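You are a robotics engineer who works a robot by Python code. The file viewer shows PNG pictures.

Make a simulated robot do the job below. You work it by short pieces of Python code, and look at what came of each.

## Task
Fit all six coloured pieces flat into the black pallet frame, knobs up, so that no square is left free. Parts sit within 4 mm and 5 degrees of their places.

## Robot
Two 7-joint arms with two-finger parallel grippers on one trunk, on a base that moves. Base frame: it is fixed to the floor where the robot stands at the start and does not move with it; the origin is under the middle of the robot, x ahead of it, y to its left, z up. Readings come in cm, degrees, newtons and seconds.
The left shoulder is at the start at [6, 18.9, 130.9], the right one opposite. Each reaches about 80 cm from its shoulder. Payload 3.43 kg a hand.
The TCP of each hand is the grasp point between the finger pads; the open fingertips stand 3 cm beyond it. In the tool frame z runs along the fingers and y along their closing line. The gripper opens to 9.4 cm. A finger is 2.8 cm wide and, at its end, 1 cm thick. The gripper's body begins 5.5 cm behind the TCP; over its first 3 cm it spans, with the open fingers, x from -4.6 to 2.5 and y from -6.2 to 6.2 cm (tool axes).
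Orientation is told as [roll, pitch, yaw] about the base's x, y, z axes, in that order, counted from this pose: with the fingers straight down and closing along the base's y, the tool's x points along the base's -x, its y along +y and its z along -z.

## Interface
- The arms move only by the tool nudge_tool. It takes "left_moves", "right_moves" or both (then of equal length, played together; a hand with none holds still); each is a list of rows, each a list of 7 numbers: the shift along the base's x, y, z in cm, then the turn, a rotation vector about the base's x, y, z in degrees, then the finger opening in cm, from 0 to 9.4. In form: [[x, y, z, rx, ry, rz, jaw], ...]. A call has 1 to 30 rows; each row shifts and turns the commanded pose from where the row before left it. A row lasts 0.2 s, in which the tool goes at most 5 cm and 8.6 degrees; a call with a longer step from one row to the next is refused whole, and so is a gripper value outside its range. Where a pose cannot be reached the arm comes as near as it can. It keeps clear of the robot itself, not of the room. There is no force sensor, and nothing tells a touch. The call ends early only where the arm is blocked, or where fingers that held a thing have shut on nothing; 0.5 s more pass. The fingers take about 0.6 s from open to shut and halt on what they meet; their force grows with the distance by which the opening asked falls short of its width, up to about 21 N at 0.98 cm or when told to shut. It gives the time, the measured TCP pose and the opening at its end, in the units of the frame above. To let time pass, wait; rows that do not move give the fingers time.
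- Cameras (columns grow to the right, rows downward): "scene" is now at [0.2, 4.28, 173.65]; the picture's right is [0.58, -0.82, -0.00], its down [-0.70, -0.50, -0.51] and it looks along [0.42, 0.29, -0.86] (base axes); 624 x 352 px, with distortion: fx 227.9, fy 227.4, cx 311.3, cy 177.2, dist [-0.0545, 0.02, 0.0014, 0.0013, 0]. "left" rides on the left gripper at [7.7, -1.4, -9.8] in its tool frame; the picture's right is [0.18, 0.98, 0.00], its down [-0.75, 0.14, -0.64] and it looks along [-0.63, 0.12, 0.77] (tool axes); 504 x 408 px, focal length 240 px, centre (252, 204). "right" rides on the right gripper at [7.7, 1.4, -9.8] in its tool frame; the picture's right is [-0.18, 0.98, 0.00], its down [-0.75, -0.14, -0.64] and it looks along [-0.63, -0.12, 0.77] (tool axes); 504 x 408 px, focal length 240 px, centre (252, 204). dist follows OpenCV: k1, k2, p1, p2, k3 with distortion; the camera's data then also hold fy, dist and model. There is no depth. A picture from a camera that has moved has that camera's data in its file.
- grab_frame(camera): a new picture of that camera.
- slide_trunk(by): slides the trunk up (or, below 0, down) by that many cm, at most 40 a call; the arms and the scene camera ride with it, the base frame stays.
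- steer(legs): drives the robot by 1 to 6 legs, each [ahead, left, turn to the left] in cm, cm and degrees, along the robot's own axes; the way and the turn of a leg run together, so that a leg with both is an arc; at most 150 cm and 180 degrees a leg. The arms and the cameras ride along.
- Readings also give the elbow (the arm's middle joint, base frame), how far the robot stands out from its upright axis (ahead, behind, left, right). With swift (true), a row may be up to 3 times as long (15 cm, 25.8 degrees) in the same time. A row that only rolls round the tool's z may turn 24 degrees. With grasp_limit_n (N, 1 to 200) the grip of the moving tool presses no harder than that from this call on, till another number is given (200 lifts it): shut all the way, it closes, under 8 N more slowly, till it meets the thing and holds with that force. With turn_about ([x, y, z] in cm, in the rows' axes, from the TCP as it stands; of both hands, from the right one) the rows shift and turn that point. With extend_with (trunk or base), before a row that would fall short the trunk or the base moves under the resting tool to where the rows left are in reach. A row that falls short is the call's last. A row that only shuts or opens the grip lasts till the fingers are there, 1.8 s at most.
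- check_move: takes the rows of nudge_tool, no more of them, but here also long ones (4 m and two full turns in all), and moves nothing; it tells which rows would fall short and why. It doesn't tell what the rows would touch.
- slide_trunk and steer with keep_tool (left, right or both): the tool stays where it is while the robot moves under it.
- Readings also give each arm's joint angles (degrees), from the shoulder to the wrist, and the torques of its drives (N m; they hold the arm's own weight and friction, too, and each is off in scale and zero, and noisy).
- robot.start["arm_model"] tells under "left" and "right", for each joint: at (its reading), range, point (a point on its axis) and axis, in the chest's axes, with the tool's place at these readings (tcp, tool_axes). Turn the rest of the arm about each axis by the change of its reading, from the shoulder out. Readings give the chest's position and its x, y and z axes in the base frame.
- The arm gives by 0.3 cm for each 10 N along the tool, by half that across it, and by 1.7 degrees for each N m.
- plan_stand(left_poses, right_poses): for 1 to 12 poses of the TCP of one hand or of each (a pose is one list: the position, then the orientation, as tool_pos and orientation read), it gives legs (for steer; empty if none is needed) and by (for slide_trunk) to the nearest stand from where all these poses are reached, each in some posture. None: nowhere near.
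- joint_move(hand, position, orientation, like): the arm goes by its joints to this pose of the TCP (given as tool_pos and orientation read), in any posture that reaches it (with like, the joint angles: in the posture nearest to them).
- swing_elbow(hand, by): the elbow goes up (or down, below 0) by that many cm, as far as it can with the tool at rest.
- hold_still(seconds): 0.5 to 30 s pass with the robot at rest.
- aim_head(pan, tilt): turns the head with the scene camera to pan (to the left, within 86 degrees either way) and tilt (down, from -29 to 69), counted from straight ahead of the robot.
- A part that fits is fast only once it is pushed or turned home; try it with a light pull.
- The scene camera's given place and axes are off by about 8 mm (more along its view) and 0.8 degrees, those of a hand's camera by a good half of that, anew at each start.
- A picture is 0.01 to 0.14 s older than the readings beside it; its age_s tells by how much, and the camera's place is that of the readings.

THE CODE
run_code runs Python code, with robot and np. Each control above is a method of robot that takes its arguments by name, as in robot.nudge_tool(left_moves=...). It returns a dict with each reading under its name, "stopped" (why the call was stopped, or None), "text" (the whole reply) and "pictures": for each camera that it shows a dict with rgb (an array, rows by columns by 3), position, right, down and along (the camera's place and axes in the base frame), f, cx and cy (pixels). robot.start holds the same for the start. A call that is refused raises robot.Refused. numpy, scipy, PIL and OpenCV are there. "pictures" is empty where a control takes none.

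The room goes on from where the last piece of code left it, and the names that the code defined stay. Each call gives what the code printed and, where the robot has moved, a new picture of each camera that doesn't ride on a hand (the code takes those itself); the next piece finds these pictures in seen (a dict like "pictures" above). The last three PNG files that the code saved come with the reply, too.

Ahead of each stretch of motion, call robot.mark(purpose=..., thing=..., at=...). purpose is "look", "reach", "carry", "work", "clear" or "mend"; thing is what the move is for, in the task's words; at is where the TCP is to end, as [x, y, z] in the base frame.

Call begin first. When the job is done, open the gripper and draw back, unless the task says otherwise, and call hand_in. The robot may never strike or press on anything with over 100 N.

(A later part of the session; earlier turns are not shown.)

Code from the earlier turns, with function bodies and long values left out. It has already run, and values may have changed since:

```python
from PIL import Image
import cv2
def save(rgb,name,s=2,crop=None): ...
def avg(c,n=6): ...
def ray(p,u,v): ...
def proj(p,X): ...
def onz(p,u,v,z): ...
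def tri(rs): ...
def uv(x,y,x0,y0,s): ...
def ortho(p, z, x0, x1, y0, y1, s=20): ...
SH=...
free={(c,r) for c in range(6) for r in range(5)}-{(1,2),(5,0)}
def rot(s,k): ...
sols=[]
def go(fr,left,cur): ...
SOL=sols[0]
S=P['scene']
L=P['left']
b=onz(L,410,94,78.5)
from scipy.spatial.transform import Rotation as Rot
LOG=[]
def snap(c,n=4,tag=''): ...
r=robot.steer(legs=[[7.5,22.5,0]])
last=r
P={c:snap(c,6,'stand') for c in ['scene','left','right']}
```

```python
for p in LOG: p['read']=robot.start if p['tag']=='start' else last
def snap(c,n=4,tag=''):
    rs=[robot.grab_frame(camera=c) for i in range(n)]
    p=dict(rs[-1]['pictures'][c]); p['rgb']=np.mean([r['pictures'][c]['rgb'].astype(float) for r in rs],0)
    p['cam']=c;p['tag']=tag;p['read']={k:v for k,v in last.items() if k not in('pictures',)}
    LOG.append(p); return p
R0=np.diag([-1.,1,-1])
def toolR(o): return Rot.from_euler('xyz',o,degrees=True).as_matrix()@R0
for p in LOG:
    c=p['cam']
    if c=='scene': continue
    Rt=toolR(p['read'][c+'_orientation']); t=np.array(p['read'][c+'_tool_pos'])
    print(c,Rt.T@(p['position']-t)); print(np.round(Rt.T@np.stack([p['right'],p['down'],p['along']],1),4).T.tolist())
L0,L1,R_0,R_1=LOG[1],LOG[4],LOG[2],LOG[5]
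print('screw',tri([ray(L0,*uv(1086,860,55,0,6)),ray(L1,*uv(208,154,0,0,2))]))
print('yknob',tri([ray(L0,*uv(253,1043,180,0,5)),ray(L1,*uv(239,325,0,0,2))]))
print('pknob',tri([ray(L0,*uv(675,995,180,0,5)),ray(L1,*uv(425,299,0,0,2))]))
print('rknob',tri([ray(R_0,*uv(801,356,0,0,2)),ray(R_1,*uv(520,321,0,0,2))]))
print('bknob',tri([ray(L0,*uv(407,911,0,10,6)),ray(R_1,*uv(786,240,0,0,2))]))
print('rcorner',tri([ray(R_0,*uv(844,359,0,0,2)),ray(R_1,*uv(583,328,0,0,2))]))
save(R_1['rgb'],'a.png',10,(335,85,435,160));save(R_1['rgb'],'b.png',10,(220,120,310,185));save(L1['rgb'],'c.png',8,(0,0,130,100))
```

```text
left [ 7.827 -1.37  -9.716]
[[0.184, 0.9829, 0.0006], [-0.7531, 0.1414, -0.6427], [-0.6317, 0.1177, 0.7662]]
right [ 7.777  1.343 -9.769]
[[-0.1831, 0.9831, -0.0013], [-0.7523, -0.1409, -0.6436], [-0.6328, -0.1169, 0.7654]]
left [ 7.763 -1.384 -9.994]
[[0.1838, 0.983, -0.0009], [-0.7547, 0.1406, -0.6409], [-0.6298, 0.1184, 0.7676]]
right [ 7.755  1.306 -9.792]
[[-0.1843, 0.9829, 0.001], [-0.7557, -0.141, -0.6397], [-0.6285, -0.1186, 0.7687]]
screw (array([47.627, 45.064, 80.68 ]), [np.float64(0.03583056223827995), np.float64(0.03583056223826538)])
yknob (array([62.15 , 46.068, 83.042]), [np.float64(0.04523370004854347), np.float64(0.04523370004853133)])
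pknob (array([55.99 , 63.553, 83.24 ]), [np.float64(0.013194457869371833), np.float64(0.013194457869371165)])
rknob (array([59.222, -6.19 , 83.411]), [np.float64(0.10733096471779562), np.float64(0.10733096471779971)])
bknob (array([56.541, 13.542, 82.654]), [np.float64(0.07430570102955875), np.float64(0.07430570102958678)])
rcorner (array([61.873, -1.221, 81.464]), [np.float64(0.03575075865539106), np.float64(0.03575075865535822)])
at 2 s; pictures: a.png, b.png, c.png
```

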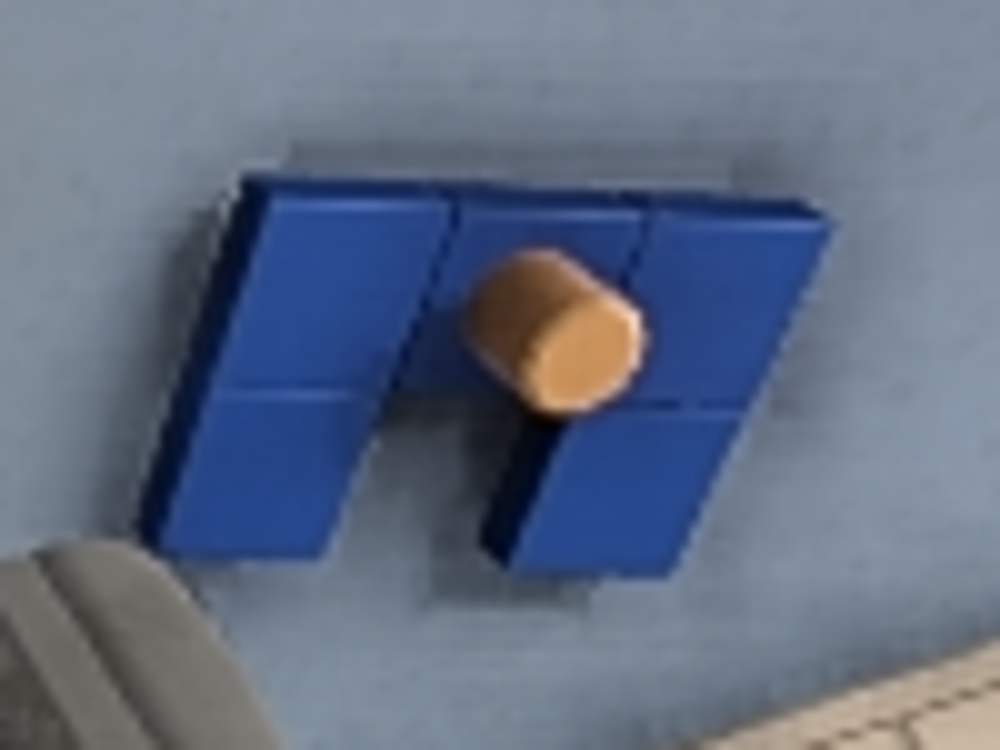

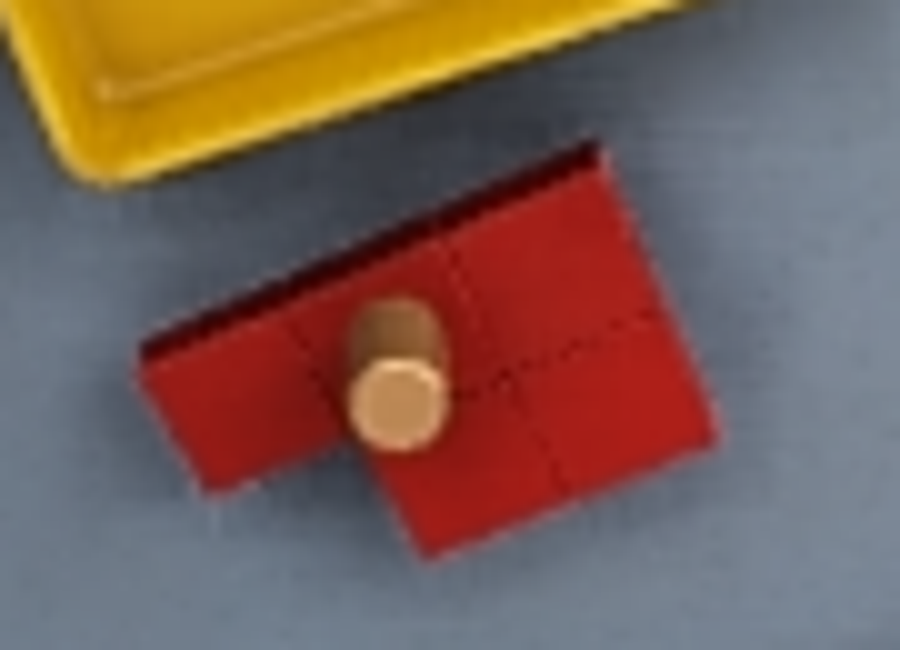

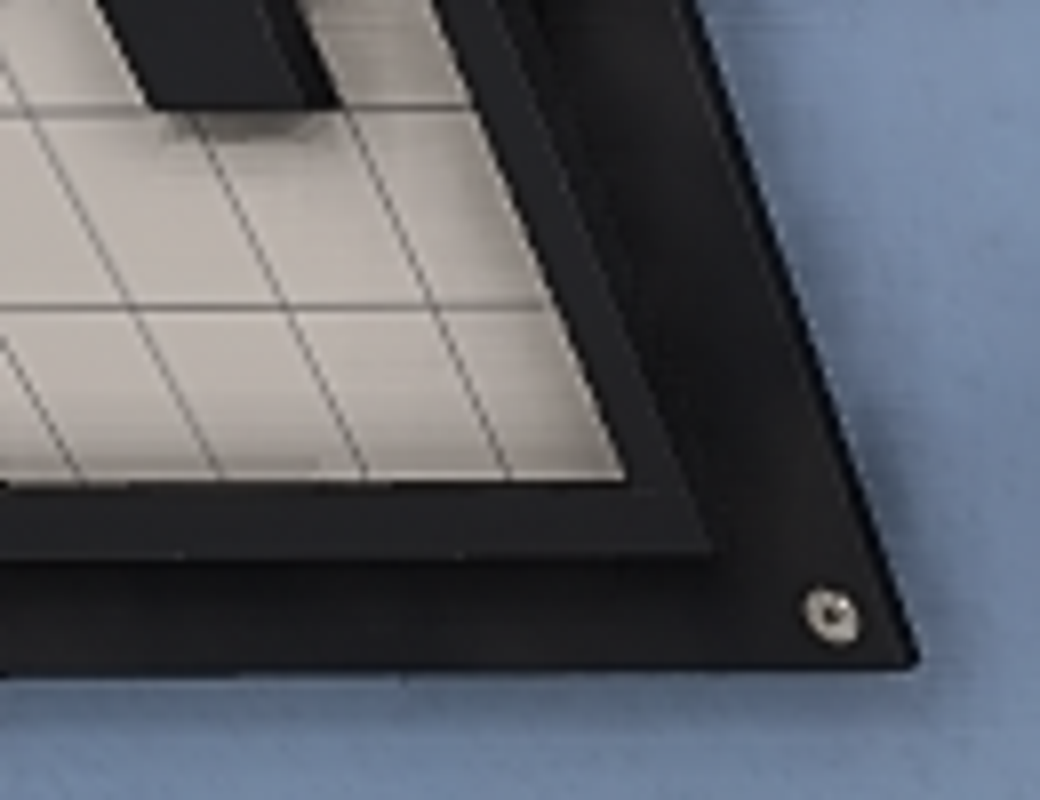

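```python
src=r'''
from scipy.optimize import least_squares
from scipy.ndimage import map_coordinates, gaussian_filter1d
# shape vector: 0 one,1 pitch,2 shrink,3 thick,4 knobH,5 knobR,6 wallgap,7 wallH,8 blockshrink,9 blockH,10 plate margin, 11 plate top dz, 12 plate thickness
NS=13
def Rz(a):
    a=np.radians(a);return np.array([[np.cos(a),-np.sin(a),0],[np.sin(a),np.cos(a),0],[0,0,1]])
def RV(v): return cv2.Rodrigues(np.radians(np.asarray(v,float)))[0]
def orthn(M):
    U,_,V=np.linalg.svd(M);return U@V
MOUNT={'left':(orthn(np.array([[0.1839,0.983,0],[-0.7539,0.141,-0.6417],[-0.6307,0.118,0.767]]).T),np.array([7.74,-1.37,-9.8])),
       'right':(orthn(np.array([[-0.1839,0.983,0],[-0.7539,-0.141,-0.6417],[-0.6307,-0.118,0.767]]).T),np.array([7.74,1.37,-9.8]))}
def piece_samples(n,m=8):
    cs=set(SH[n]);out=[]
    for (x,y) in cs:
        for dx,dy in [(1,0),(-1,0),(0,1),(0,-1)]:
            if (x+dx,y+dy) in cs: continue
            for t in np.linspace(-.37,.37,m):
                for top in (0,1):
                    A=np.zeros((3,NS));A[0,1]=x+dx*.5-dy*t;A[1,1]=y+dy*.5+dx*t;A[0,2]=-dx;A[1,2]=-dy;A[2,3]=top
                    out.append((A,(-dy,dx,0),(dx,dy,0),'top' if top else 'bot'))
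    for a in np.radians(np.arange(0,360,15)):
        for top in (0,1):
            A=np.zeros((3,NS));A[0,5]=np.cos(a);A[1,5]=np.sin(a);A[2,3]=1;A[2,4]=top
            out.append((A,(-np.sin(a),np.cos(a),0),(np.cos(a),np.sin(a),0),'ktop' if top else 'kbot'))
    return [np.array(z) for z in zip(*out)]
def frame_samples(m=6):
    out=[];T=np.linspace(-.34,.34,m)
    for (x,y) in free:
        for dx,dy in [(1,0),(-1,0),(0,1),(0,-1)]:
            q=(x+dx,y+dy)
            for t in T:
                A=np.zeros((3,NS));A[0,1]=x-2.5+dx*.5-dy*t;A[1,1]=y-2+dy*.5+dx*t
                if q in free:
                    if dx+dy>0: out.append((A,(-dy,dx,0),(dx,dy,0),'line'))
                else:
                    b=q in[(1,2),(5,0)]
                    for top in(0,1):
                        B=A.copy();B[0,8 if b else 6]=dx;B[1,8 if b else 6]=dy;B[2,9 if b else 7]=top
                        out.append((B,(-dy,dx,0),(-dx,-dy,0),'wtop' if top else 'wbot'))
    for dx,dy in [(1,0),(-1,0),(0,1),(0,-1)]:
        h=3.3 if dx else 3.8
        for t in np.linspace(-h,h,30):
            for top in (0,1):
                A=np.zeros((3,NS));A[0,1]=3*dx-dy*t;A[1,1]=2.5*dy+dx*t;A[0,10]=dx;A[1,10]=dy
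                if top:A[2,11]=1
                else:A[2,12]=-1
                out.append((A,(-dy,dx,0),(dx,dy,0),'ptop' if top else 'pbot'))
    return [np.array(z) for z in zip(*out)]
SAMP={n:piece_samples(n) for n in SH};SAMP['F']=frame_samples()
def nomtool(p):
    Rm,tm=MOUNT[p['cam']]
    Rc=orthn(np.stack([p['right'],p['down'],p['along']],1));Rt=Rc@Rm.T
    return Rt,np.array(p['position'])-Rt@tm
def toolpose(V,p):
    Rt,t=p['nom'];d=V['v%d'%p['id']]
    return RV(d[3:])@Rt,t+d[:3]
def campose(V,p):
    Rt,t=toolpose(V,p);Rm,tm=MOUNT[p['cam']];c=V[p['cam']]
    return Rt@Rm@RV(c[3:]),t+Rt@(tm+c[:3])
def shape(V): return np.r_[1,V['s']]
def target(V,n):
    c,r,k=SOL[n];f=V['F'];R=Rz(f[3]);s=V['s'][0]
    return f[:3]+R@np.array([(c-2.5)*s,(r-2)*s,0]),f[3]+90*k
def objpose(V,p,key):
    v=V[key]
    if key=='F': return Rz(v[3]),v[:3]
    if key[1]=='t': return Rz(v[2]),np.array([v[0],v[1],V['F'][2]-V['s'][11]])
    if key[1]=='f':
        t,a=target(V,key[0]);Rf=Rz(V['F'][3]);return Rf@RV([v[3],v[4],0])@Rf.T@Rz(a+v[5]),t+Rf@v[:3]
    if key[1]=='h':
        Rt,t=toolpose(V,p);Ru=Rt@R0
        return Ru@RV([v[3],v[4],0])@Rz(v[5]),t+Ru@v[:3]
def boxes(V,key):
    s=shape(V);P_=s[1]
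    if key=='F':
        a=3*P_+s[6];b=2.5*P_+s[6];w=1.2;h=s[7]
        B=[((a,-b-w,0),(a+w,b+w,h)),((-a-w,-b-w,0),(-a,b+w,h)),((-a,b,0),(a,b+w,h)),((-a,-b-w,0),(a,-b,h))]
        for x,y in[(1,2),(5,0)]:
            e=P_/2-s[8];B.append((((x-2.5)*P_-e,(y-2)*P_-e,0),((x-2.5)*P_+e,(y-2)*P_+e,s[9])))
        return B
    cs=set(SH[key[0]]);B=[]
    for x,y in cs:
        g=lambda dx,dy:P_/2-(0 if (x+dx,y+dy) in cs else s[2])
        B.append(((x*P_-g(-1,0),y*P_-g(0,-1),0),(x*P_+g(1,0),y*P_+g(0,1),s[3])))
    return B
def hitbox(X,C,lo,hi):
    D=C-X;D=np.where(abs(D)<1e-9,1e-9,D);a=(np.array(lo)-X)/D;b=(np.array(hi)-X)/D
    t0=np.minimum(a,b).max(1);t1=np.maximum(a,b).min(1)
    return (t1>np.maximum(t0,0))&(t0<1)
def hitcyl(X,C,r,z0,z1):
    D=C-X;ta=np.clip((z0-X[:,2])/D[:,2],0,1);tb=np.clip((z1-X[:,2])/D[:,2],0,1)
    t=np.clip(-(X[:,:2]*D[:,:2]).sum(1)/(D[:,:2]**2).sum(1),ta,tb)
    return (np.linalg.norm(X[:,:2]+t[:,None]*D[:,:2],axis=1)<r)&(tb>ta)
def occluded(V,p,X,own,isknob):
    Rc,C=campose(V,p);occ=np.zeros(len(X),bool)
    mg=np.linalg.norm(X-C,axis=1).mean()/240*2.2
    for key in p['objs']:
        R,t=objpose(V,p,key);Xo=(X-t)@R;Co=(C-t)@R;e=-0.02 if key==own else mg
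        for lo,hi in boxes(V,key): occ|=hitbox(Xo,Co,np.array(lo)-[e,e,-.02],np.array(hi)+[e,e,-.02])
        if key!='F':
            s=shape(V);h=hitcyl(Xo,Co,s[5]+mg,s[3],s[3]+s[4])
            occ|=h&~isknob if key==own else h
    Rt,t=toolpose(V,p);Xo=(X-t)@Rt;Co=(C-t)@Rt;w=p['read'][p['cam']+'_grip_width']/2
    for sg in(1,-1):
        for (hx,th,z0,z1) in FING:
            ys=sorted([sg*(w-.15),sg*(w+th)]);occ|=hitbox(Xo,Co,(-hx,ys[0],z0),(hx,ys[1],z1))
    occ|=hitbox(Xo,Co,(-5,-6.5,-9),(2.7,6.5,-5.2))
    return occ
FING=[(1.2,1.2,1.5,3.15),(1.55,1.3,-.5,1.5),(1.6,2.3,-6,0)]
def pj(p,Rc,C,X):
    Y=(X-C)@Rc;return np.stack([p['cx']-.5+p['f']*Y[:,0]/Y[:,2],p['cy']-.5+p['f']*Y[:,1]/Y[:,2]],1)
HUE={'G':(130,30,.45),'P':(272,22,.45),'Y':(47,10,.72),'B':(223,16,.62),'O':(22,9,.76),'R':(358,14,.62),'K':(29,14,.28)}
def iscol(c,n):
    hsv=cv2.cvtColor((c/255).astype(np.float32),cv2.COLOR_RGB2HSV);h,w,s=HUE[n]
    m=(abs((hsv[...,0]-h+180)%360-180)<w)&(hsv[...,1]>s)
    if n=='K': m&=hsv[...,1]<.74
    return m
def visible(V,p,key):
    Rc,C=campose(V,p);s=shape(V)
    A,T,N,K=SAMP[key[0]];R,t=objpose(V,p,key);X=(A@s)@R.T+t;Tw=T@R.T;Nw=N@R.T
    face=((C-X)*Nw).sum(1)>0;top=np.char.endswith(K,'top')
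    ok=(K=='line')|(top&~face)|(~top&face);ok&=((X-C)@Rc)[:,2]>3
    ok&=~occluded(V,p,X,key,np.char.startswith(K,'k'))
    mg=np.linalg.norm(X-C,axis=1)[:,None]/240*2.5
    ok&=~occluded(V,p,X+Nw*mg,key,np.char.startswith(K,'k'))
    ok&=~((K=='line')&occluded(V,p,X-Nw*mg,key,np.char.startswith(K,'k')))
    U=pj(p,Rc,C,X);d=pj(p,Rc,C,X+.01*Tw)-U;d/=np.linalg.norm(d,axis=1)[:,None]
    n=np.stack([-d[:,1],d[:,0]],1);n*=np.sign(((pj(p,Rc,C,X+.01*Nw)-U)*n).sum(1))[:,None]
    ok&=(U[:,0]>3)&(U[:,0]<500)&(U[:,1]>3)&(U[:,1]<404)
    return A[ok],U[ok],n[ok],K[ok]
def measure(V,p,rad=3):
    M={}
    for key in p['objs']:
        A,U,n,K=visible(V,p,key)
        if len(U)<3: continue
        ts=np.arange(-rad-2,rad+2.01,.25);Q=U[:,None]+ts[None,:,None]*n[:,None]
        c=np.stack([map_coordinates(p['rgb'][...,i],[Q[...,1],Q[...,0]],order=1,mode='nearest') for i in range(3)],-1)
        lum=c@[.3,.59,.11];g=gaussian_filter1d(c,2.4,axis=1,order=1)*4;gl=g@[.3,.59,.11];gm=np.linalg.norm(g,axis=2)
        inn=lambda m:np.roll(m,7,1);out=lambda m:np.roll(m,-7,1)
        if key=='F':
            ridge=gaussian_filter1d(lum,2.8,axis=1,order=2,truncate=6)*16
            sat=(c.max(2)-c.min(2))/(c.max(2)+1)
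            isl=(K=='line')[:,None]
            sc=np.where(isl,ridge,gl)
            m=np.where(isl,(ridge>4)&inn((lum>70)&(sat<.3))&out((lum>70)&(sat<.3)),(gl>10)&inn(c.max(2)<70)&out((lum>60)&(sat<.5)))
        else:
            a=iscol(c,key[0]);k=iscol(c,'K');isk=np.char.startswith(K,'k')[:,None]
            sc=gm;m=np.where(isk,inn(k)&~out(k),inn(a)&~out(a))&(gm>8)
        pk=(sc>=np.roll(sc,1,1))&(sc>=np.roll(sc,-1,1))&(abs(ts)<=rad)&m
        w=np.where(pk,sc*np.exp(-.5*(ts/(rad*1.0))**2),0);j=w.argmax(1);i=np.arange(len(j));ok=w[i,j]>0
        j=j.clip(1,len(ts)-2);a_,b_,c_=sc[i,j-1],sc[i,j],sc[i,j+1];den=a_-2*b_+c_
        t=ts[j]+.25*np.where(abs(den)>1e-9,.5*(a_-c_)/np.where(abs(den)>1e-9,den,1),0)
        if ok.sum()>=3: M[key]=(A[ok],(U+t[:,None]*n)[ok],n[ok],K[ok])
    p['M']=M
def resid(V,p):
    Rc,C=campose(V,p);s=shape(V);r=[np.zeros(0)]
    for key,(A,U,n,K) in p['M'].items():
        R,t=objpose(V,p,key);r.append(((pj(p,Rc,C,(A@s)@R.T+t)-U)*n).sum(1))
    return np.concatenate(r)
def solve(V,views,keys,its=4,sig=.6,fs=.4):
    idx={};k=0
    for key in keys: idx[key]=k;k+=len(V[key])
    for it in range(its):
        H=np.zeros((k,k));g=np.zeros(k)
        for key in keys:
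            m,sd=PRI[key];sl=np.arange(len(m))+idx[key];H[sl,sl]+=1/sd**2;g[sl]+=(V[key]-m)/sd**2
        for p in views:
            r=resid(V,p)
            if not len(r): continue
            w=1/(1+(r/fs)**2)/sig**2;cols=[];J=[]
            for key in keys:
                if key in('s','F',p['cam'],'v%d'%p['id']) or key in p['M']:
                    for i in range(len(V[key])):
                        V[key][i]+=1e-4;J.append((resid(V,p)-r)/1e-4);V[key][i]-=1e-4;cols.append(idx[key]+i)
            if not cols: continue
            J=np.array(J);H[np.ix_(cols,cols)]+=(J*w)@J.T;g[cols]+=J@(w*r)
        d=-np.linalg.solve(H,g)
        for key in keys: V[key]=V[key]+d[idx[key]:idx[key]+len(V[key])]
    sd=np.sqrt(np.diag(np.linalg.inv(H)))
    return {key:sd[idx[key]:idx[key]+len(V[key])] for key in keys}
def setp(key,v,sd):
    V[key]=np.array(v,float);PRI[key]=(np.array(v,float),np.array(sd,float))
def addview(p,objs):
    p['id']=len(VIEWS);p['nom']=nomtool(p);p['objs']=list(objs);VIEWS.append(p)
    setp('v%d'%p['id'],np.zeros(6),[.08]*3+[.1]*3)
def fit(views,keys,rads=(6,4,2,1.5),remeasure=None):
    for rad in rads:
        for p in (remeasure if remeasure is not None else views): measure(V,p,rad)
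        sd=solve(V,views,keys,its=3,fs=max(.35,rad/4))
    return sd
def overlay(p,name,s=2.4,crop=None):
    crop=crop or (0,0,504,320)
    im=np.array(Image.fromarray(p['rgb'].astype(np.uint8)).crop(crop).resize((int((crop[2]-crop[0])*s),int((crop[3]-crop[1])*s)),Image.BICUBIC))
    f=lambda u:tuple(int(round(z*16)) for z in ((u+.5-crop[:2])*s-.5))
    for key in p['objs']:
        for u in visible(V,p,key)[1]: cv2.circle(im,f(u),26,(255,0,255),-1,cv2.LINE_AA,4)
        if key in p.get('M',{}):
            for u in p['M'][key][1]: cv2.circle(im,f(u),16,(0,255,255),-1,cv2.LINE_AA,4)
    Image.fromarray(im).save(name)
def report(sd,views=()):
    for k in sd: print(k,V[k],'+-',sd[k])
    for p in views:
        r=resid(V,p);print(p['id'],p['cam'],p['tag'],{k:len(m[1]) for k,m in p['M'].items()},'mad %.2f'%(1.48*np.median(abs(r))))
'''
open('lib.py','w').write(src);exec(src)
V={};PRI={};VIEWS=[]
setp('left',np.zeros(6),[.3]*3+[.4]*3);setp('right',np.zeros(6),[.3]*3+[.4]*3)
setp('s',[2.95,.05,1.2,2.6,.75,.1,1.0,.05,1.0,3.4,0,.5],[.2,.1,.4,.6,.2,.2,.5,.2,.5,.5,.15,.3])
c=np.mean([onz(L0,*uv(*q,55,0,6),79.6) for q in [(126,123),(1048,115),(405,860),(1086,860)]],0);print(c)
setp('F',[c[0],c[1],79.5,10.7],[3,3,3,3])
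def o2w(px,py,z=80.1):
    X=np.array([80-py/14,80-px/14,79]);C=L0['position'];return (C+(X-C)*(z-C[2])/(79-C[2]))[:2]
for n,q,a in [('G',(318,705),-22),('P',(215,313),25),('Y',(473,222),-37),('B',(944,316),-12),('O',(980,591),0)]: setp(n+'t',[*o2w(*q),a],[3,3,10])
setp('Rt',[*onz(R_1,*uv(396,338,220,120,10),80.2)[:2],14],[3,3,10])
STATE={n:n+'t' for n in SH}
for p in [L0,L1,R_0,R_1]: addview(p,['F']+list(STATE.values())); print(p['nom'][1],p['read'][p['cam']+'_tool_pos'])
sd=fit([L0],['F','s']+list(STATE.values()),(4,3,2));report(sd,[L0])
overlay(L0,'a.png');overlay(L1,'b.png');overlay(R_1,'c.png')
```

```text
[40.686 32.277 79.6  ]
[ 34.496  45.787 113.856] [34.57, 45.79, 113.93]
[ 42.176  68.462 114.006] [42.21, 68.47, 113.82]
[ 40.69  -27.653 107.078] [40.7, -27.64, 107.09]
[ 48.107  -5.111 107.021] [48.15, -5.04, 107.05]
F [40.477 32.27  79.448 10.705] +- [0.402 0.356 1.286 0.278]
s [ 2.915  0.082  1.113  2.302  0.771  0.1    1.    -0.023  1.     3.486
 -0.013  0.573] +- [0.086 0.035 0.106 0.104 0.031 0.2   0.5   0.184 0.5   0.142 0.133 0.264]
Gt [ 29.708  57.152 -20.225] +- [0.087 0.367 0.541]
Pt [56.936 64.283 24.948] +- [0.869 0.58  2.053]
Yt [ 63.255  46.2   -36.021] +- [1.051 0.069 9.225]
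Bt [ 56.951  13.264 -12.073] +- [0.869 0.897 9.944]
Ot [37.562 10.72   0.764] +- [0.311 0.969 0.957]
Rt [59.629 -6.244 14.   ] +- [ 3.  3. 10.]
0 left start {'F': 26, 'Gt': 56, 'Pt': 18, 'Yt': 23, 'Bt': 24, 'Ot': 49} mad 0.17
at 2 s; pictures: a.png, b.png, c.png
```

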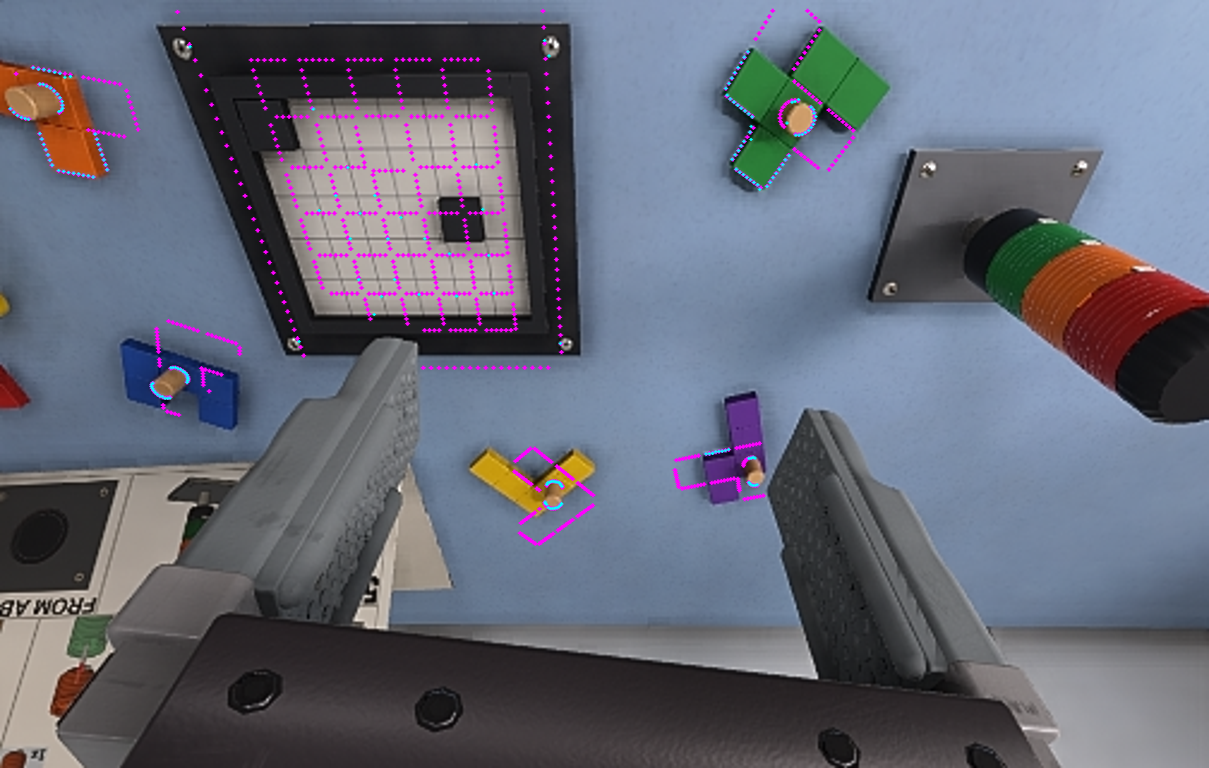

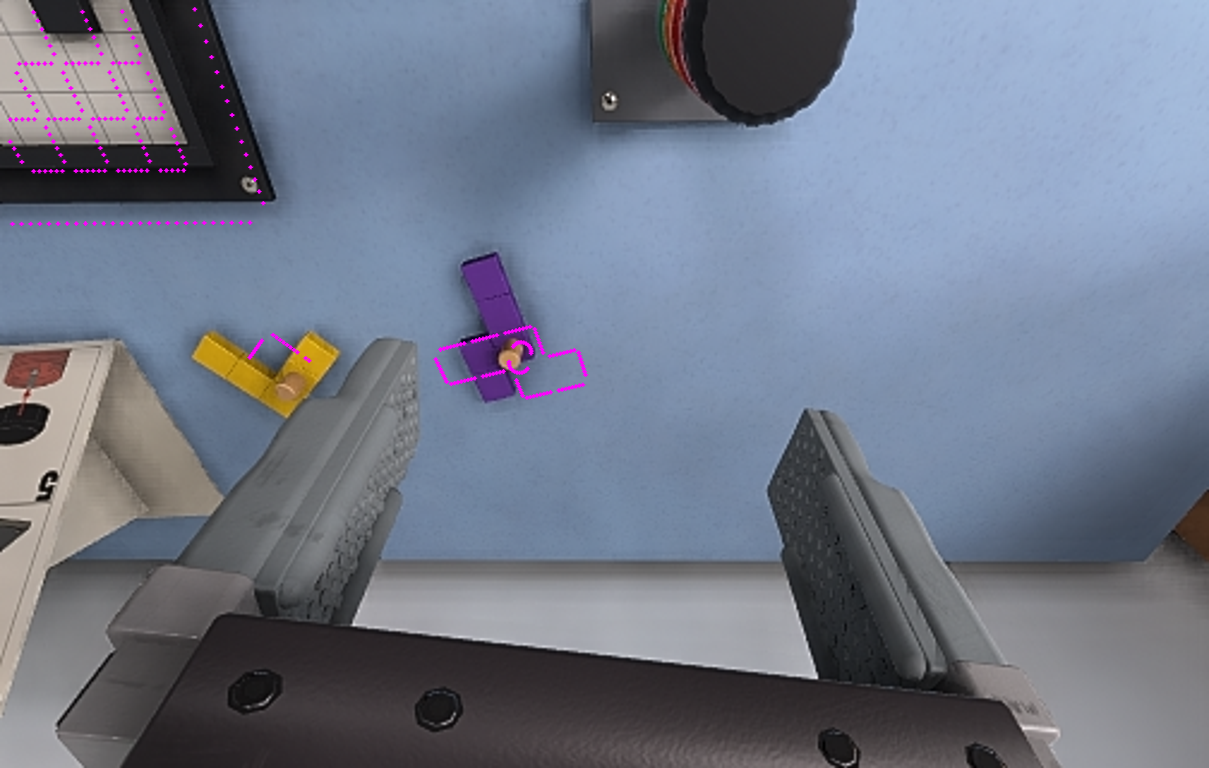

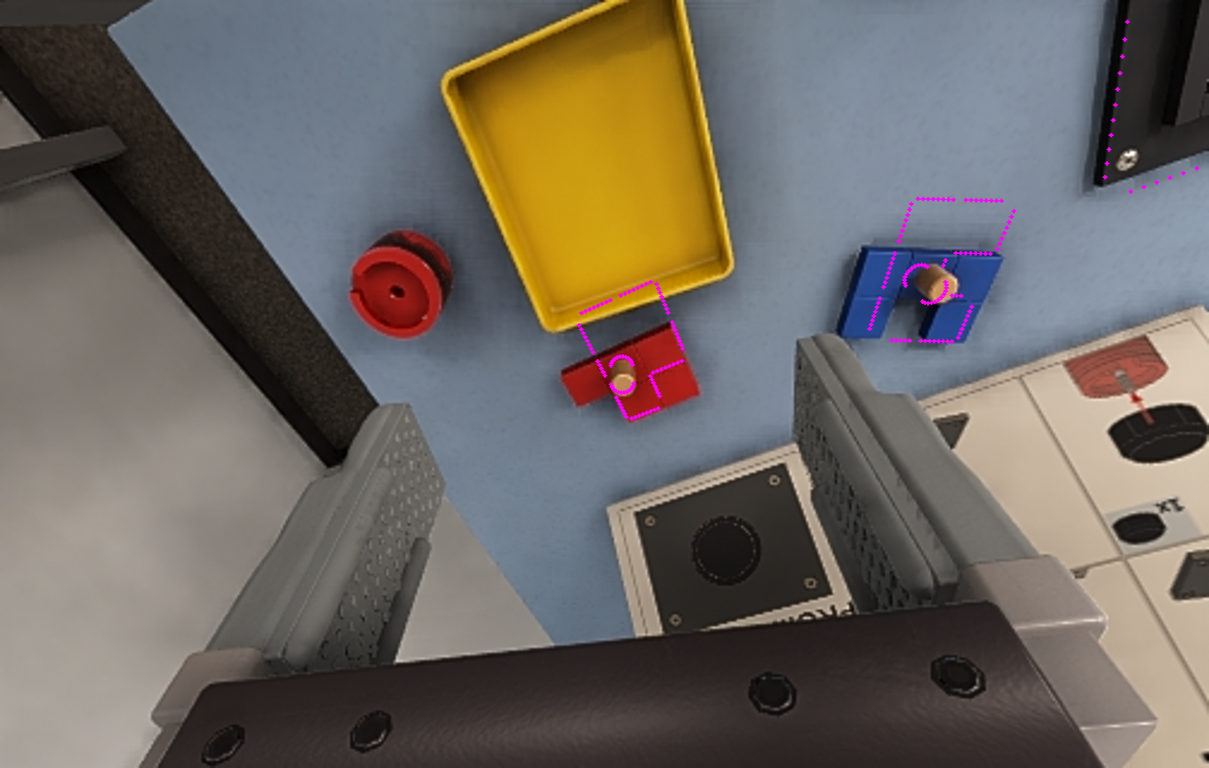

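```python
setp('F',[c[0],c[1],79.5,10.7-90],[3,3,3,3])
for n in SH: v=PRI[n+'t'][0].copy();v[2]-=90;setp(n+'t',v,[3,3,10])
sd=fit([L0],['F','s']+list(STATE.values()),(4,3,2))
def allkeys(): return list(V.keys())
sd=fit(VIEWS,allkeys(),(6,4,3,2,1.5));report(sd,VIEWS)
overlay(L0,'a.png');overlay(L1,'b.png');overlay(R_1,'c.png')
```

```text
left [-0.002 -0.213  0.139 -0.16  -0.103  0.007] +- [0.242 0.25  0.228 0.142 0.154 0.16 ]
right [-0.017  0.216 -0.129  0.525  0.119 -0.179] +- [0.243 0.251 0.228 0.258 0.207 0.172]
s [ 2.82   0.09   1.181  2.197  0.772 -0.014  0.9    0.026  0.913  3.556
 -0.158  0.638] +- [0.012 0.01  0.037 0.049 0.014 0.014 0.055 0.017 0.083 0.025 0.045 0.061]
F [ 40.544  32.361  80.576 -79.272] +- [0.24  0.228 0.273 0.2  ]
Gt [  29.788   56.512 -110.243] +- [0.254 0.26  0.298]
Pt [ 56.296  63.382 -64.351] +- [0.278 0.273 0.292]
Yt [  62.452   45.833 -124.985] +- [0.27  0.251 0.355]
Bt [  56.286   13.835 -103.104] +- [0.254 0.239 0.324]
Ot [ 37.371  11.347 -89.508] +- [0.244 0.239 0.639]
Rt [ 59.086  -5.741 -74.728] +- [0.268 0.262 0.378]
v0 [ 0.012 -0.027  0.002  0.005  0.013  0.008] +- [0.069 0.071 0.067 0.085 0.086 0.077]
v1 [-0.012  0.012 -0.012 -0.003 -0.025 -0.009] +- [0.071 0.073 0.068 0.086 0.088 0.076]
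v2 [-0.048 -0.018 -0.054 -0.058  0.057  0.016] +- [0.073 0.074 0.075 0.089 0.095 0.09 ]
v3 [ 0.05   0.033  0.063  0.058 -0.022 -0.007] +- [0.071 0.072 0.074 0.09  0.094 0.09 ]
0 left start {'F': 518, 'Gt': 104, 'Pt': 92, 'Yt': 108, 'Bt': 81, 'Ot': 60, 'Rt': 9} mad 0.23
1 left stand {'F': 157, 'Pt': 106, 'Yt': 46} mad 0.22
2 right start {'Bt': 22, 'Rt': 23} mad 0.13
3 right stand {'F': 17, 'Bt': 105, 'Rt': 103} mad 0.15
at 2 s; pictures: a.png, b.png, c.png
```

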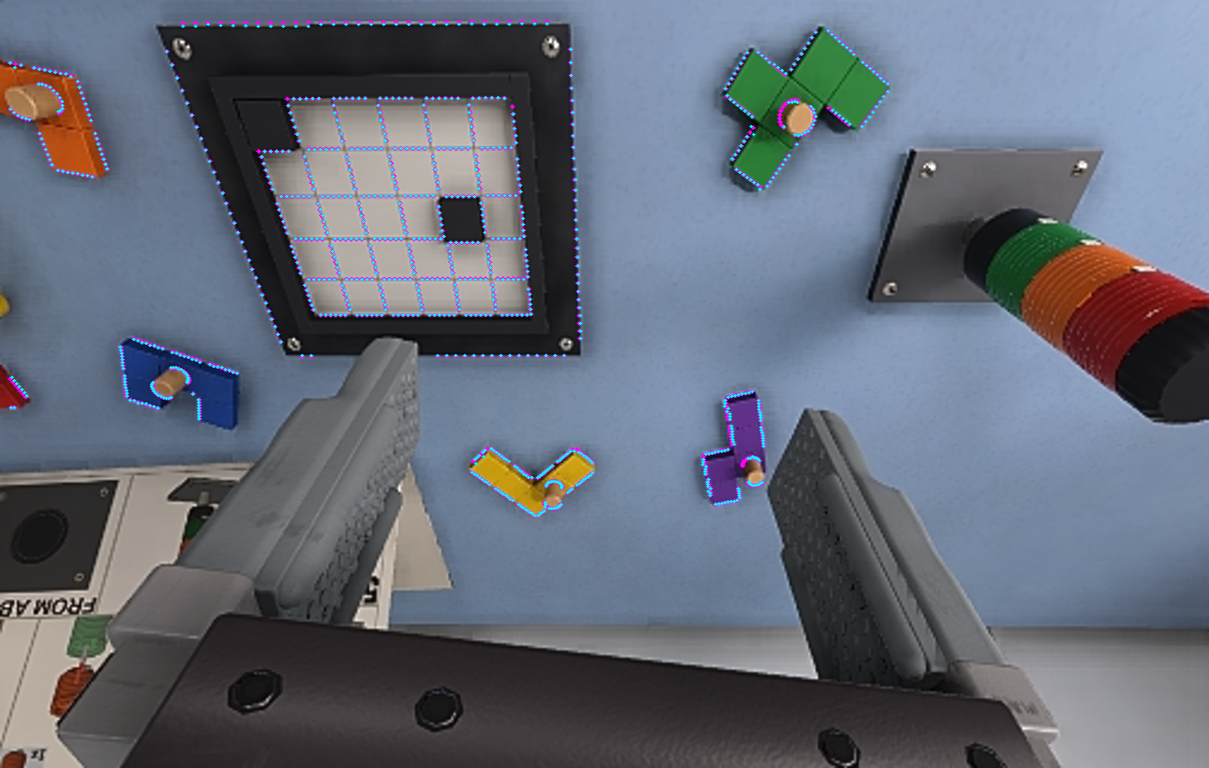

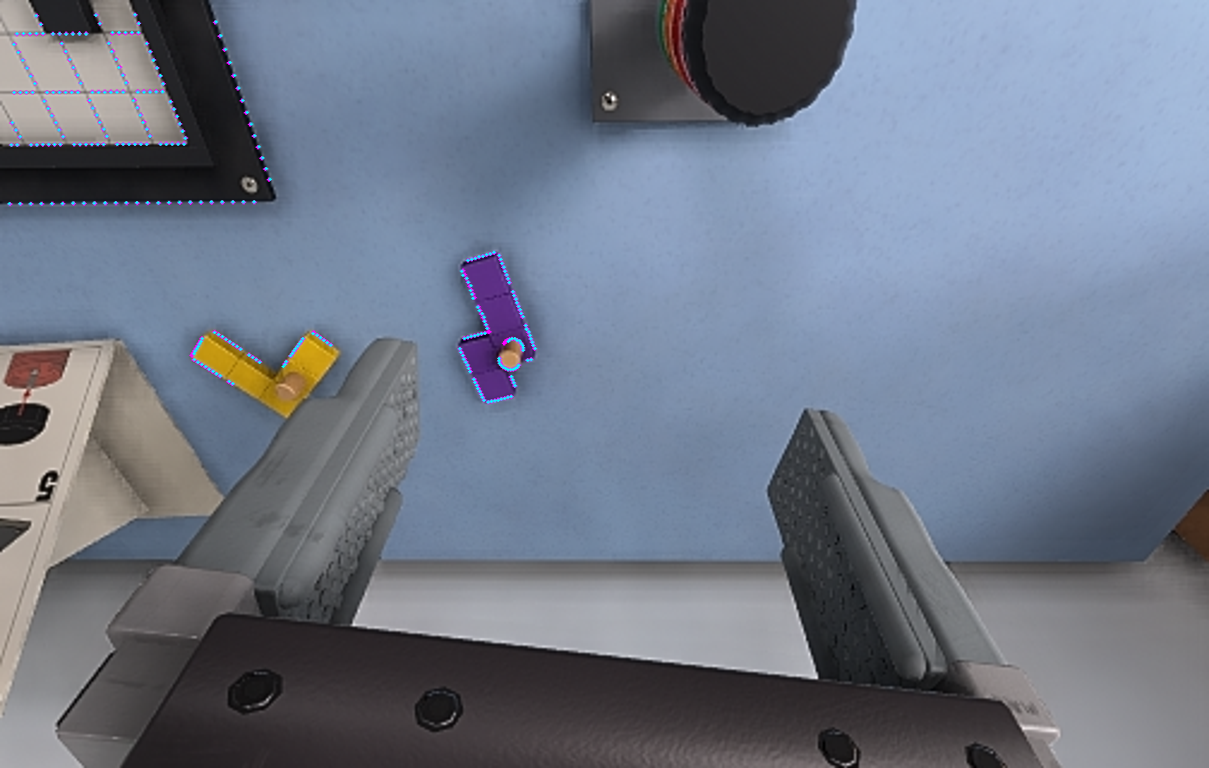

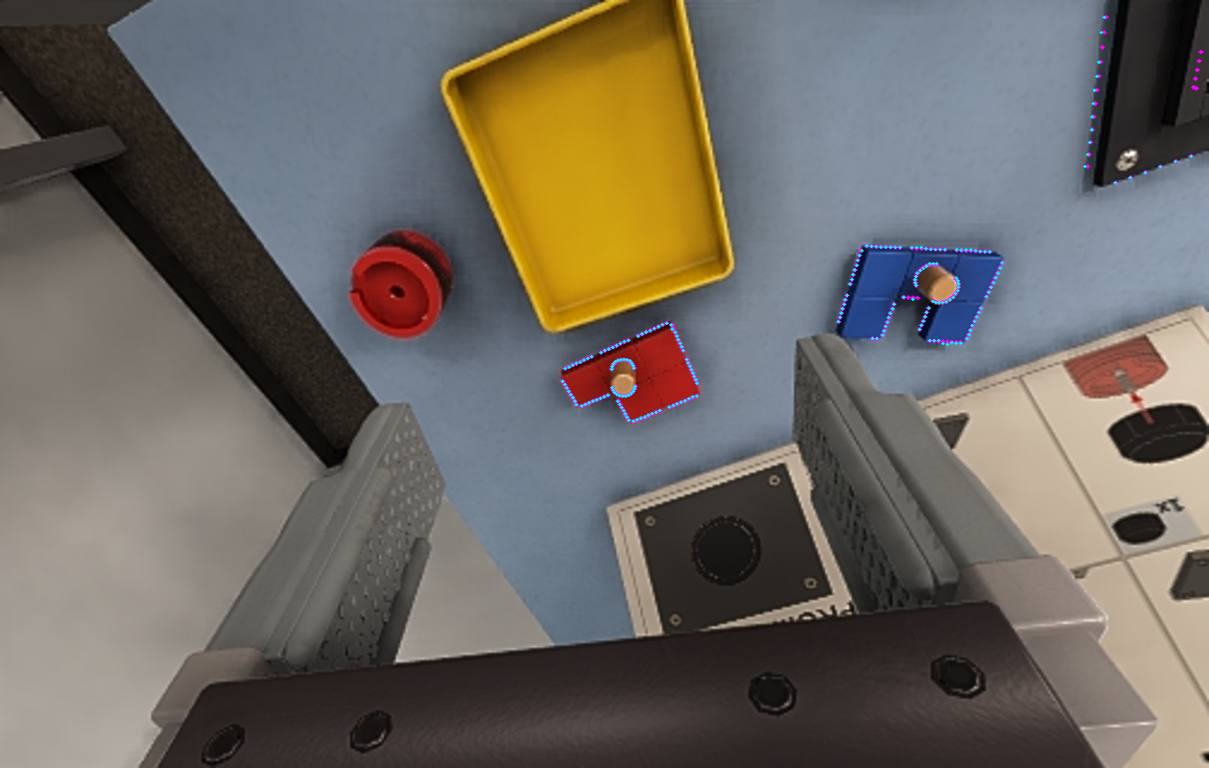

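```python
src2=r'''
CMD=globals().get('CMD') or {h:np.r_[last[h+'_tool_pos'],last[h+'_orientation'][2],9.4] for h in('left','right')}
HIST=globals().get('HIST') or []
def path(h,wps,vmax=4.2,wmax=8.2,nmin=2,n=None,smooth=3):
    W=np.array([CMD[h]]+[list(w) for w in wps],float)
    for i in range(smooth if len(W)>2 else 0):
        N=[W[0]]
        for a,b,c in zip(W[:-2],W[1:-1],W[2:]):
            la=np.linalg.norm((a-b)[:3])+1e-6;lc=np.linalg.norm((c-b)[:3])+1e-6
            N+=[b+(a-b)*min(.3,3/la),b+(c-b)*min(.3,3/lc)]
        W=np.array(N+[W[-1]])
    D=np.diff(W,axis=0);T=np.r_[0,np.cumsum(np.maximum(np.maximum(np.linalg.norm(D[:,:3],axis=1)/vmax,abs(D[:,3])/wmax),1e-4))]
    k=n or nmin
    while True:
        v=np.minimum(1,np.minimum(np.arange(1,k+1),np.arange(k,0,-1))/3.)
        if v.sum()>=T[-1]: break
        k+=1
    t=np.r_[0,np.cumsum(v)]/v.sum()*T[-1]
    return np.stack([np.interp(t,T,W[:,i]) for i in range(5)],1)
def torows(Q):
    D=np.diff(Q,axis=0);return [[float(d[0]),float(d[1]),float(d[2]),0.,0.,float(d[3]),float(np.clip(q[4],0,9.4))] for d,q in zip(D,Q[1:])]
def play(limit=None,**Qs):
    global last
    kw={h+'_moves':torows(Q) for h,Q in Qs.items()}
    if limit: kw['grasp_limit_n']=limit
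    last=robot.nudge_tool(**kw)
    for h,Q in Qs.items():
        CMD[h]=Q[-1].copy();HIST.append((h,CMD[h].copy(),np.r_[last[h+'_tool_pos'],last[h+'_orientation']]))
        print(h,'rows',len(Q)-1,'cmd',CMD[h],'read',last[h+'_tool_pos'],last[h+'_orientation'],last[h+'_grip_width'],'\n  q',last[h+'_joint angles'],'tq',last[h+'_joint torques'],'chest',last['chest position'])
    if last['stopped']: print('STOPPED',last['text']);raise RuntimeError('stopped')
def move(h,wps,limit=None,**k): play(limit,**{h:path(h,wps,**k)})
def chk(h,wps):
    print(h,robot.check_move(**{h+'_moves':torows(np.array([CMD[h]]+wps,float))})['text'])
'''
open('lib2.py','w').write(src2);exec(src2)
TG={n:target(V,n) for n in SH};print(TG)
T_=lambda n,z,a:[*TG[n][0][:2],z,a,3];S_=lambda n,z,a:[*V[n+'t'][:2],z,a,3]
chk('left',[S_('Y',90,55),S_('Y',84.4,55),S_('Y',90,55),T_('Y',90,-79),T_('Y',85,-79),T_('Y',91,-79),S_('G',91,70),S_('G',84.4,70),S_('G',91,70),T_('G',91,-79),T_('G',85,-79),T_('G',91,-79),S_('P',91,-64),S_('P',84.4,-64),S_('P',91,-64),T_('P',91,11),T_('P',85,11)])
chk('right',[S_('B',90,-13),S_('B',84.4,-13),S_('B',90,-13),T_('B',90,-79),T_('B',85,-79),T_('B',91,-79),S_('R',91,15),S_('R',84.4,15),S_('R',91,15),T_('R',91,-79),T_('R',85,-79),T_('R',91,-79),S_('O',91,0),S_('O',84.4,0),S_('O',91,0),T_('O',91,11),T_('O',85,11)])
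```

```text
{'G': (array([44.103, 28.73 , 80.576]), np.float64(100.72804455914984)), 'P': (array([34.74 , 32.697, 80.576]), np.float64(10.728044559149836)), 'Y': (array([41.857, 25.434, 80.576]), np.float64(100.72804455914984)), 'B': (array([43.053, 34.272, 80.576]), np.float64(190.72804455914985)), 'O': (array([33.69 , 38.239, 80.576]), np.float64(-79.27195544085016)), 'R': (array([42.003, 39.814, 80.576]), np.float64(190.72804455914985))}
left every row is in reach
right every row is in reach
at 2 s; pictures: scene
```

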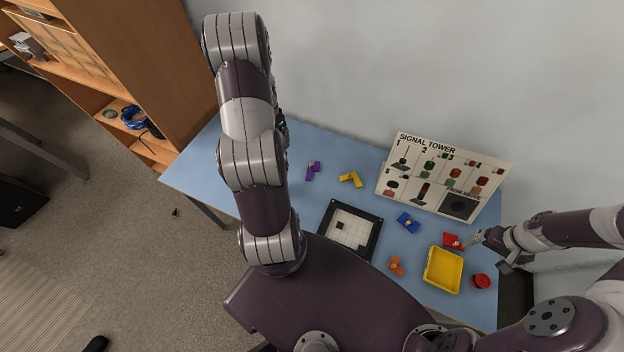

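```python
def nomtool(p):
    h=p['cam'];Rm,tm=MOUNT[h]
    Rc=orthn(np.stack([p['right'],p['down'],p['along']],1));Rt=Rc@Rm.T
    t=np.array(p['position'])-Rt@tm
    p['camtool']=np.r_[t,Rot.from_matrix(Rt@R0).as_euler('xyz',degrees=True)]
    return orthn(Rt+toolR(p['read'][h+'_orientation'])),(t+np.array(p['read'][h+'_tool_pos']))/2
for p in VIEWS: p['nom']=nomtool(p)
CMD['left'][:4]=[42.19,68.47,113.91,-0.1];CMD['right'][:4]=[48.13,-5.07,107.04,-0.1]
g=[*V['Yt'][:2],84.5]
robot.mark(purpose='reach',thing='yellow piece',at=g)
move('left',[[g[0],g[1],90,55,4.5]])
p=snap('left',4,'overY');addview(p,['F']+list(STATE.values()));print(p['camtool'])
overlay(p,'a.png');save(p['rgb'],'b.png',2.4)
```

```text
left rows 12 cmd [62.452 45.833 90.    55.     4.5  ] read [62.21, 45.57, 89.92] [0.0, 0.0, 55.1] 4.39 
  q [5.1, 77.7, 8.4, 62.5, 0.0, 31.3, 50.1] tq [1.08, -24.03, -10.92, -3.27, -0.15, -0.23, 0.01] chest [7.67, 22.54, 130.88]
[62.129 45.636 89.824  0.009 -0.028 55.082]
at 6 s; pictures: scene, a.png, b.png
```

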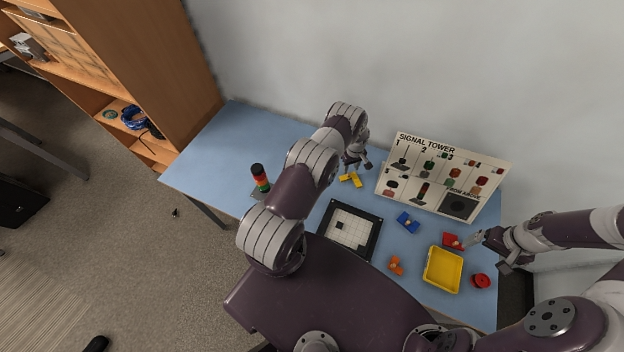

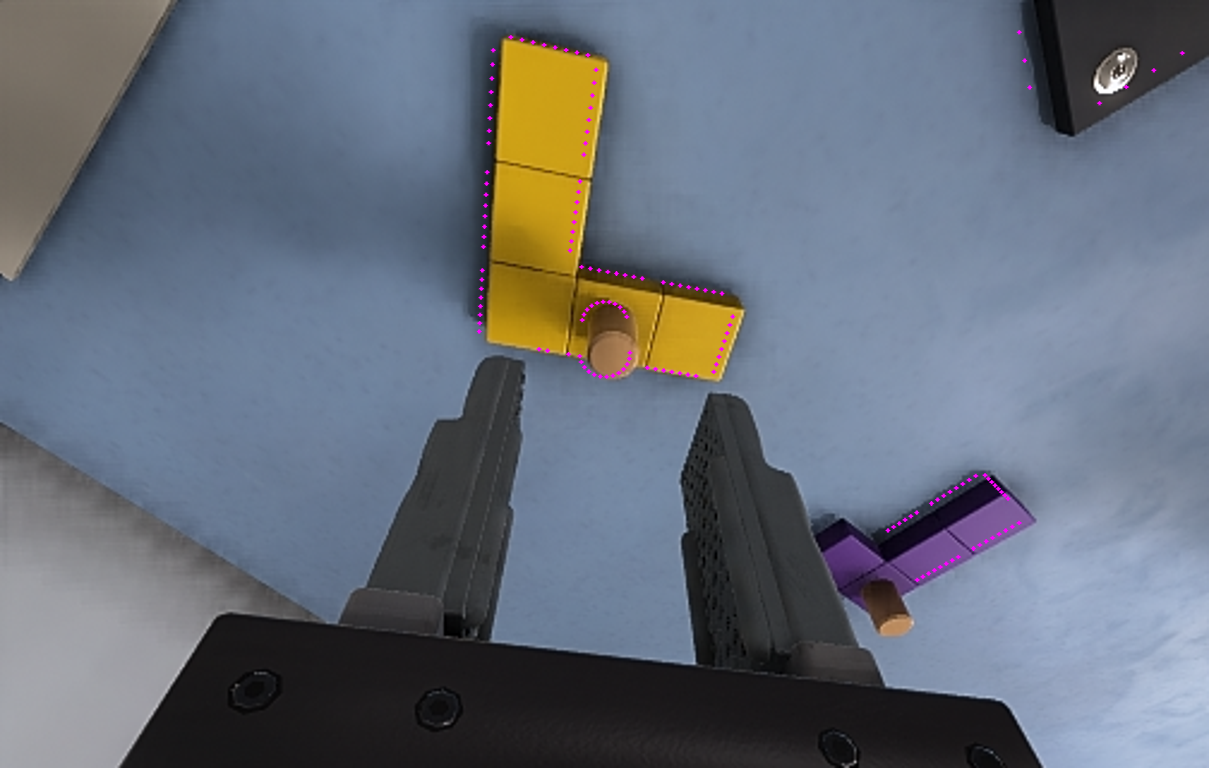

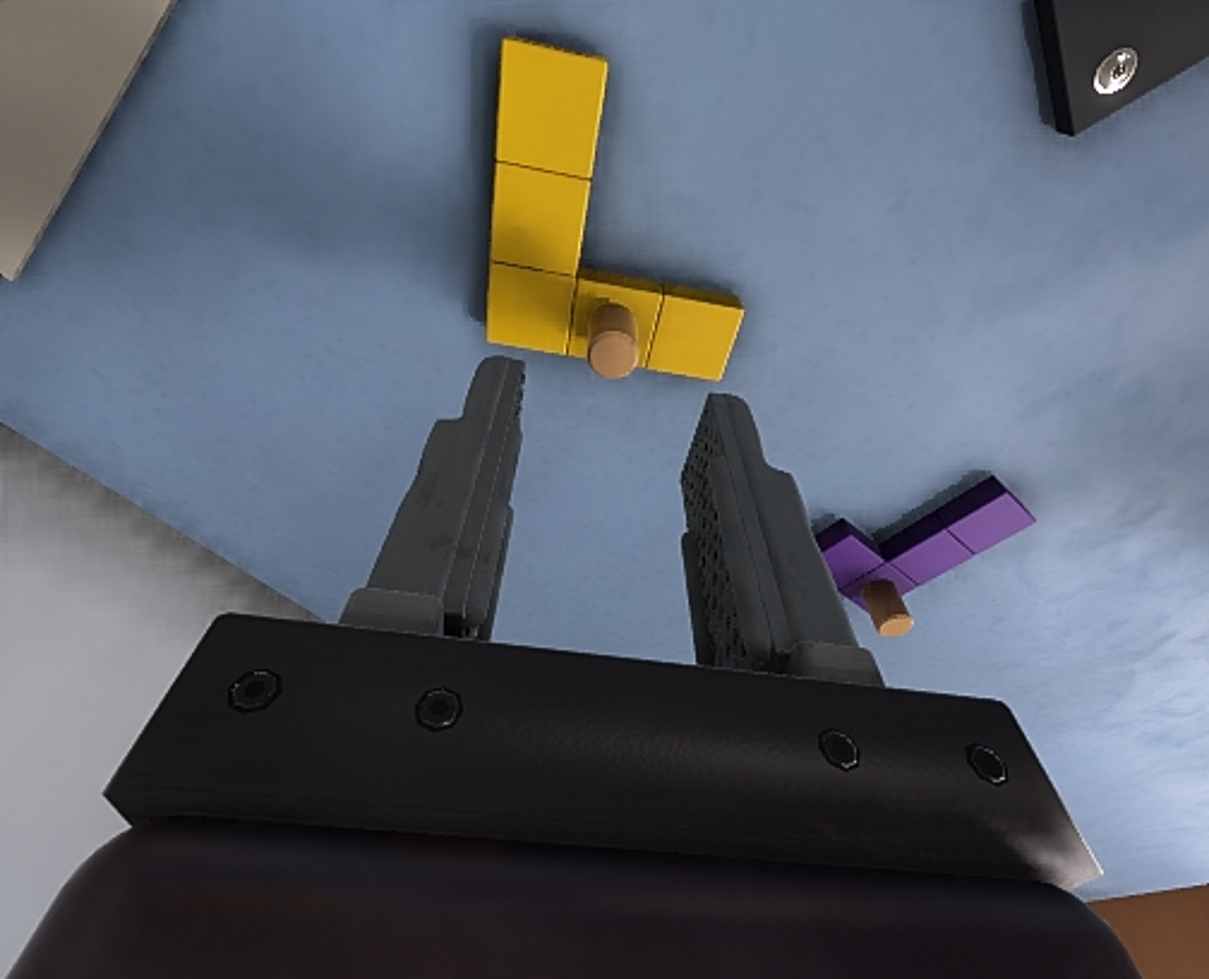

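```python
LY=p
fs_=frame_samples();m=~np.char.startswith(fs_[3],'p');SAMP['F']=[a[m] for a in fs_]
sd=fit(VIEWS,allkeys(),(5,3,2,1.5));report(sd,VIEWS)
overlay(p,'a.png')
def tiles(items,name,s=10):
    ims=[Image.fromarray(p['rgb'].astype(np.uint8)).crop(c).resize(((c[2]-c[0])*s,(c[3]-c[1])*s),Image.BICUBIC) for p,c in items]
    Image.fromarray(np.hstack([np.array(i) for i in ims])).save(name)
tiles([(L1,(130,130,190,230)),(L1,(310,160,370,260))],'b.png')
tiles([(LY,(170,140,230,240)),(LY,(275,155,335,255))],'c.png')
```

```text
left [ 0.273 -0.172  0.076 -0.073 -0.357 -0.223] +- [0.14  0.141 0.225 0.134 0.129 0.147]
right [ 0.199  0.082 -0.061  0.08   0.209 -0.408] +- [0.224 0.225 0.226 0.266 0.202 0.176]
s [ 2.805  0.055  1.079  2.211  0.769 -0.012  0.825  0.023  0.878  3.4
  0.     0.777] +- [0.008 0.007 0.029 0.041 0.012 0.014 0.053 0.017 0.081 0.5   0.15  0.074]
F [ 40.239  32.258  80.971 -79.193] +- [0.151 0.144 0.249 0.181]
Gt [  29.533   56.303 -110.417] +- [0.129 0.143 0.29 ]
Pt [ 55.901  63.138 -64.208] +- [0.115 0.11  0.267]
Yt [  62.118   45.668 -124.692] +- [0.125 0.122 0.211]
Bt [  56.141   13.56  -102.659] +- [0.187 0.173 0.312]
Ot [ 37.191  11.097 -89.489] +- [0.195 0.183 0.632]
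Rt [ 59.062  -5.892 -74.369] +- [0.216 0.208 0.394]
v0 [ 0.024  0.041  0.013 -0.024 -0.026  0.028] +- [0.067 0.068 0.06  0.077 0.083 0.072]
v1 [-0.033 -0.014 -0.008 -0.015  0.018  0.002] +- [0.07  0.069 0.066 0.083 0.087 0.07 ]
v2 [-0.003 -0.002 -0.005 -0.005  0.004 -0.004] +- [0.073 0.073 0.075 0.088 0.094 0.09 ]
v3 [-0.012  0.007  0.009 -0.002 -0.001  0.031] +- [0.07  0.07  0.074 0.089 0.094 0.091]
v4 [ 0.025 -0.031 -0.011  0.016  0.01  -0.032] +- [0.077 0.077 0.067 0.09  0.095 0.08 ]
0 left start {'F': 411, 'Gt': 101, 'Pt': 89, 'Yt': 107, 'Bt': 87, 'Ot': 60, 'Rt': 11} mad 0.18
1 left stand {'F': 119, 'Pt': 106, 'Yt': 65} mad 0.14
2 right start {'Bt': 22, 'Rt': 24} mad 0.10
3 right stand {'Bt': 109, 'Rt': 103} mad 0.16
4 left overY {'Pt': 24, 'Yt': 105} mad 0.19
at 6 s; pictures: a.png, b.png, c.png
```

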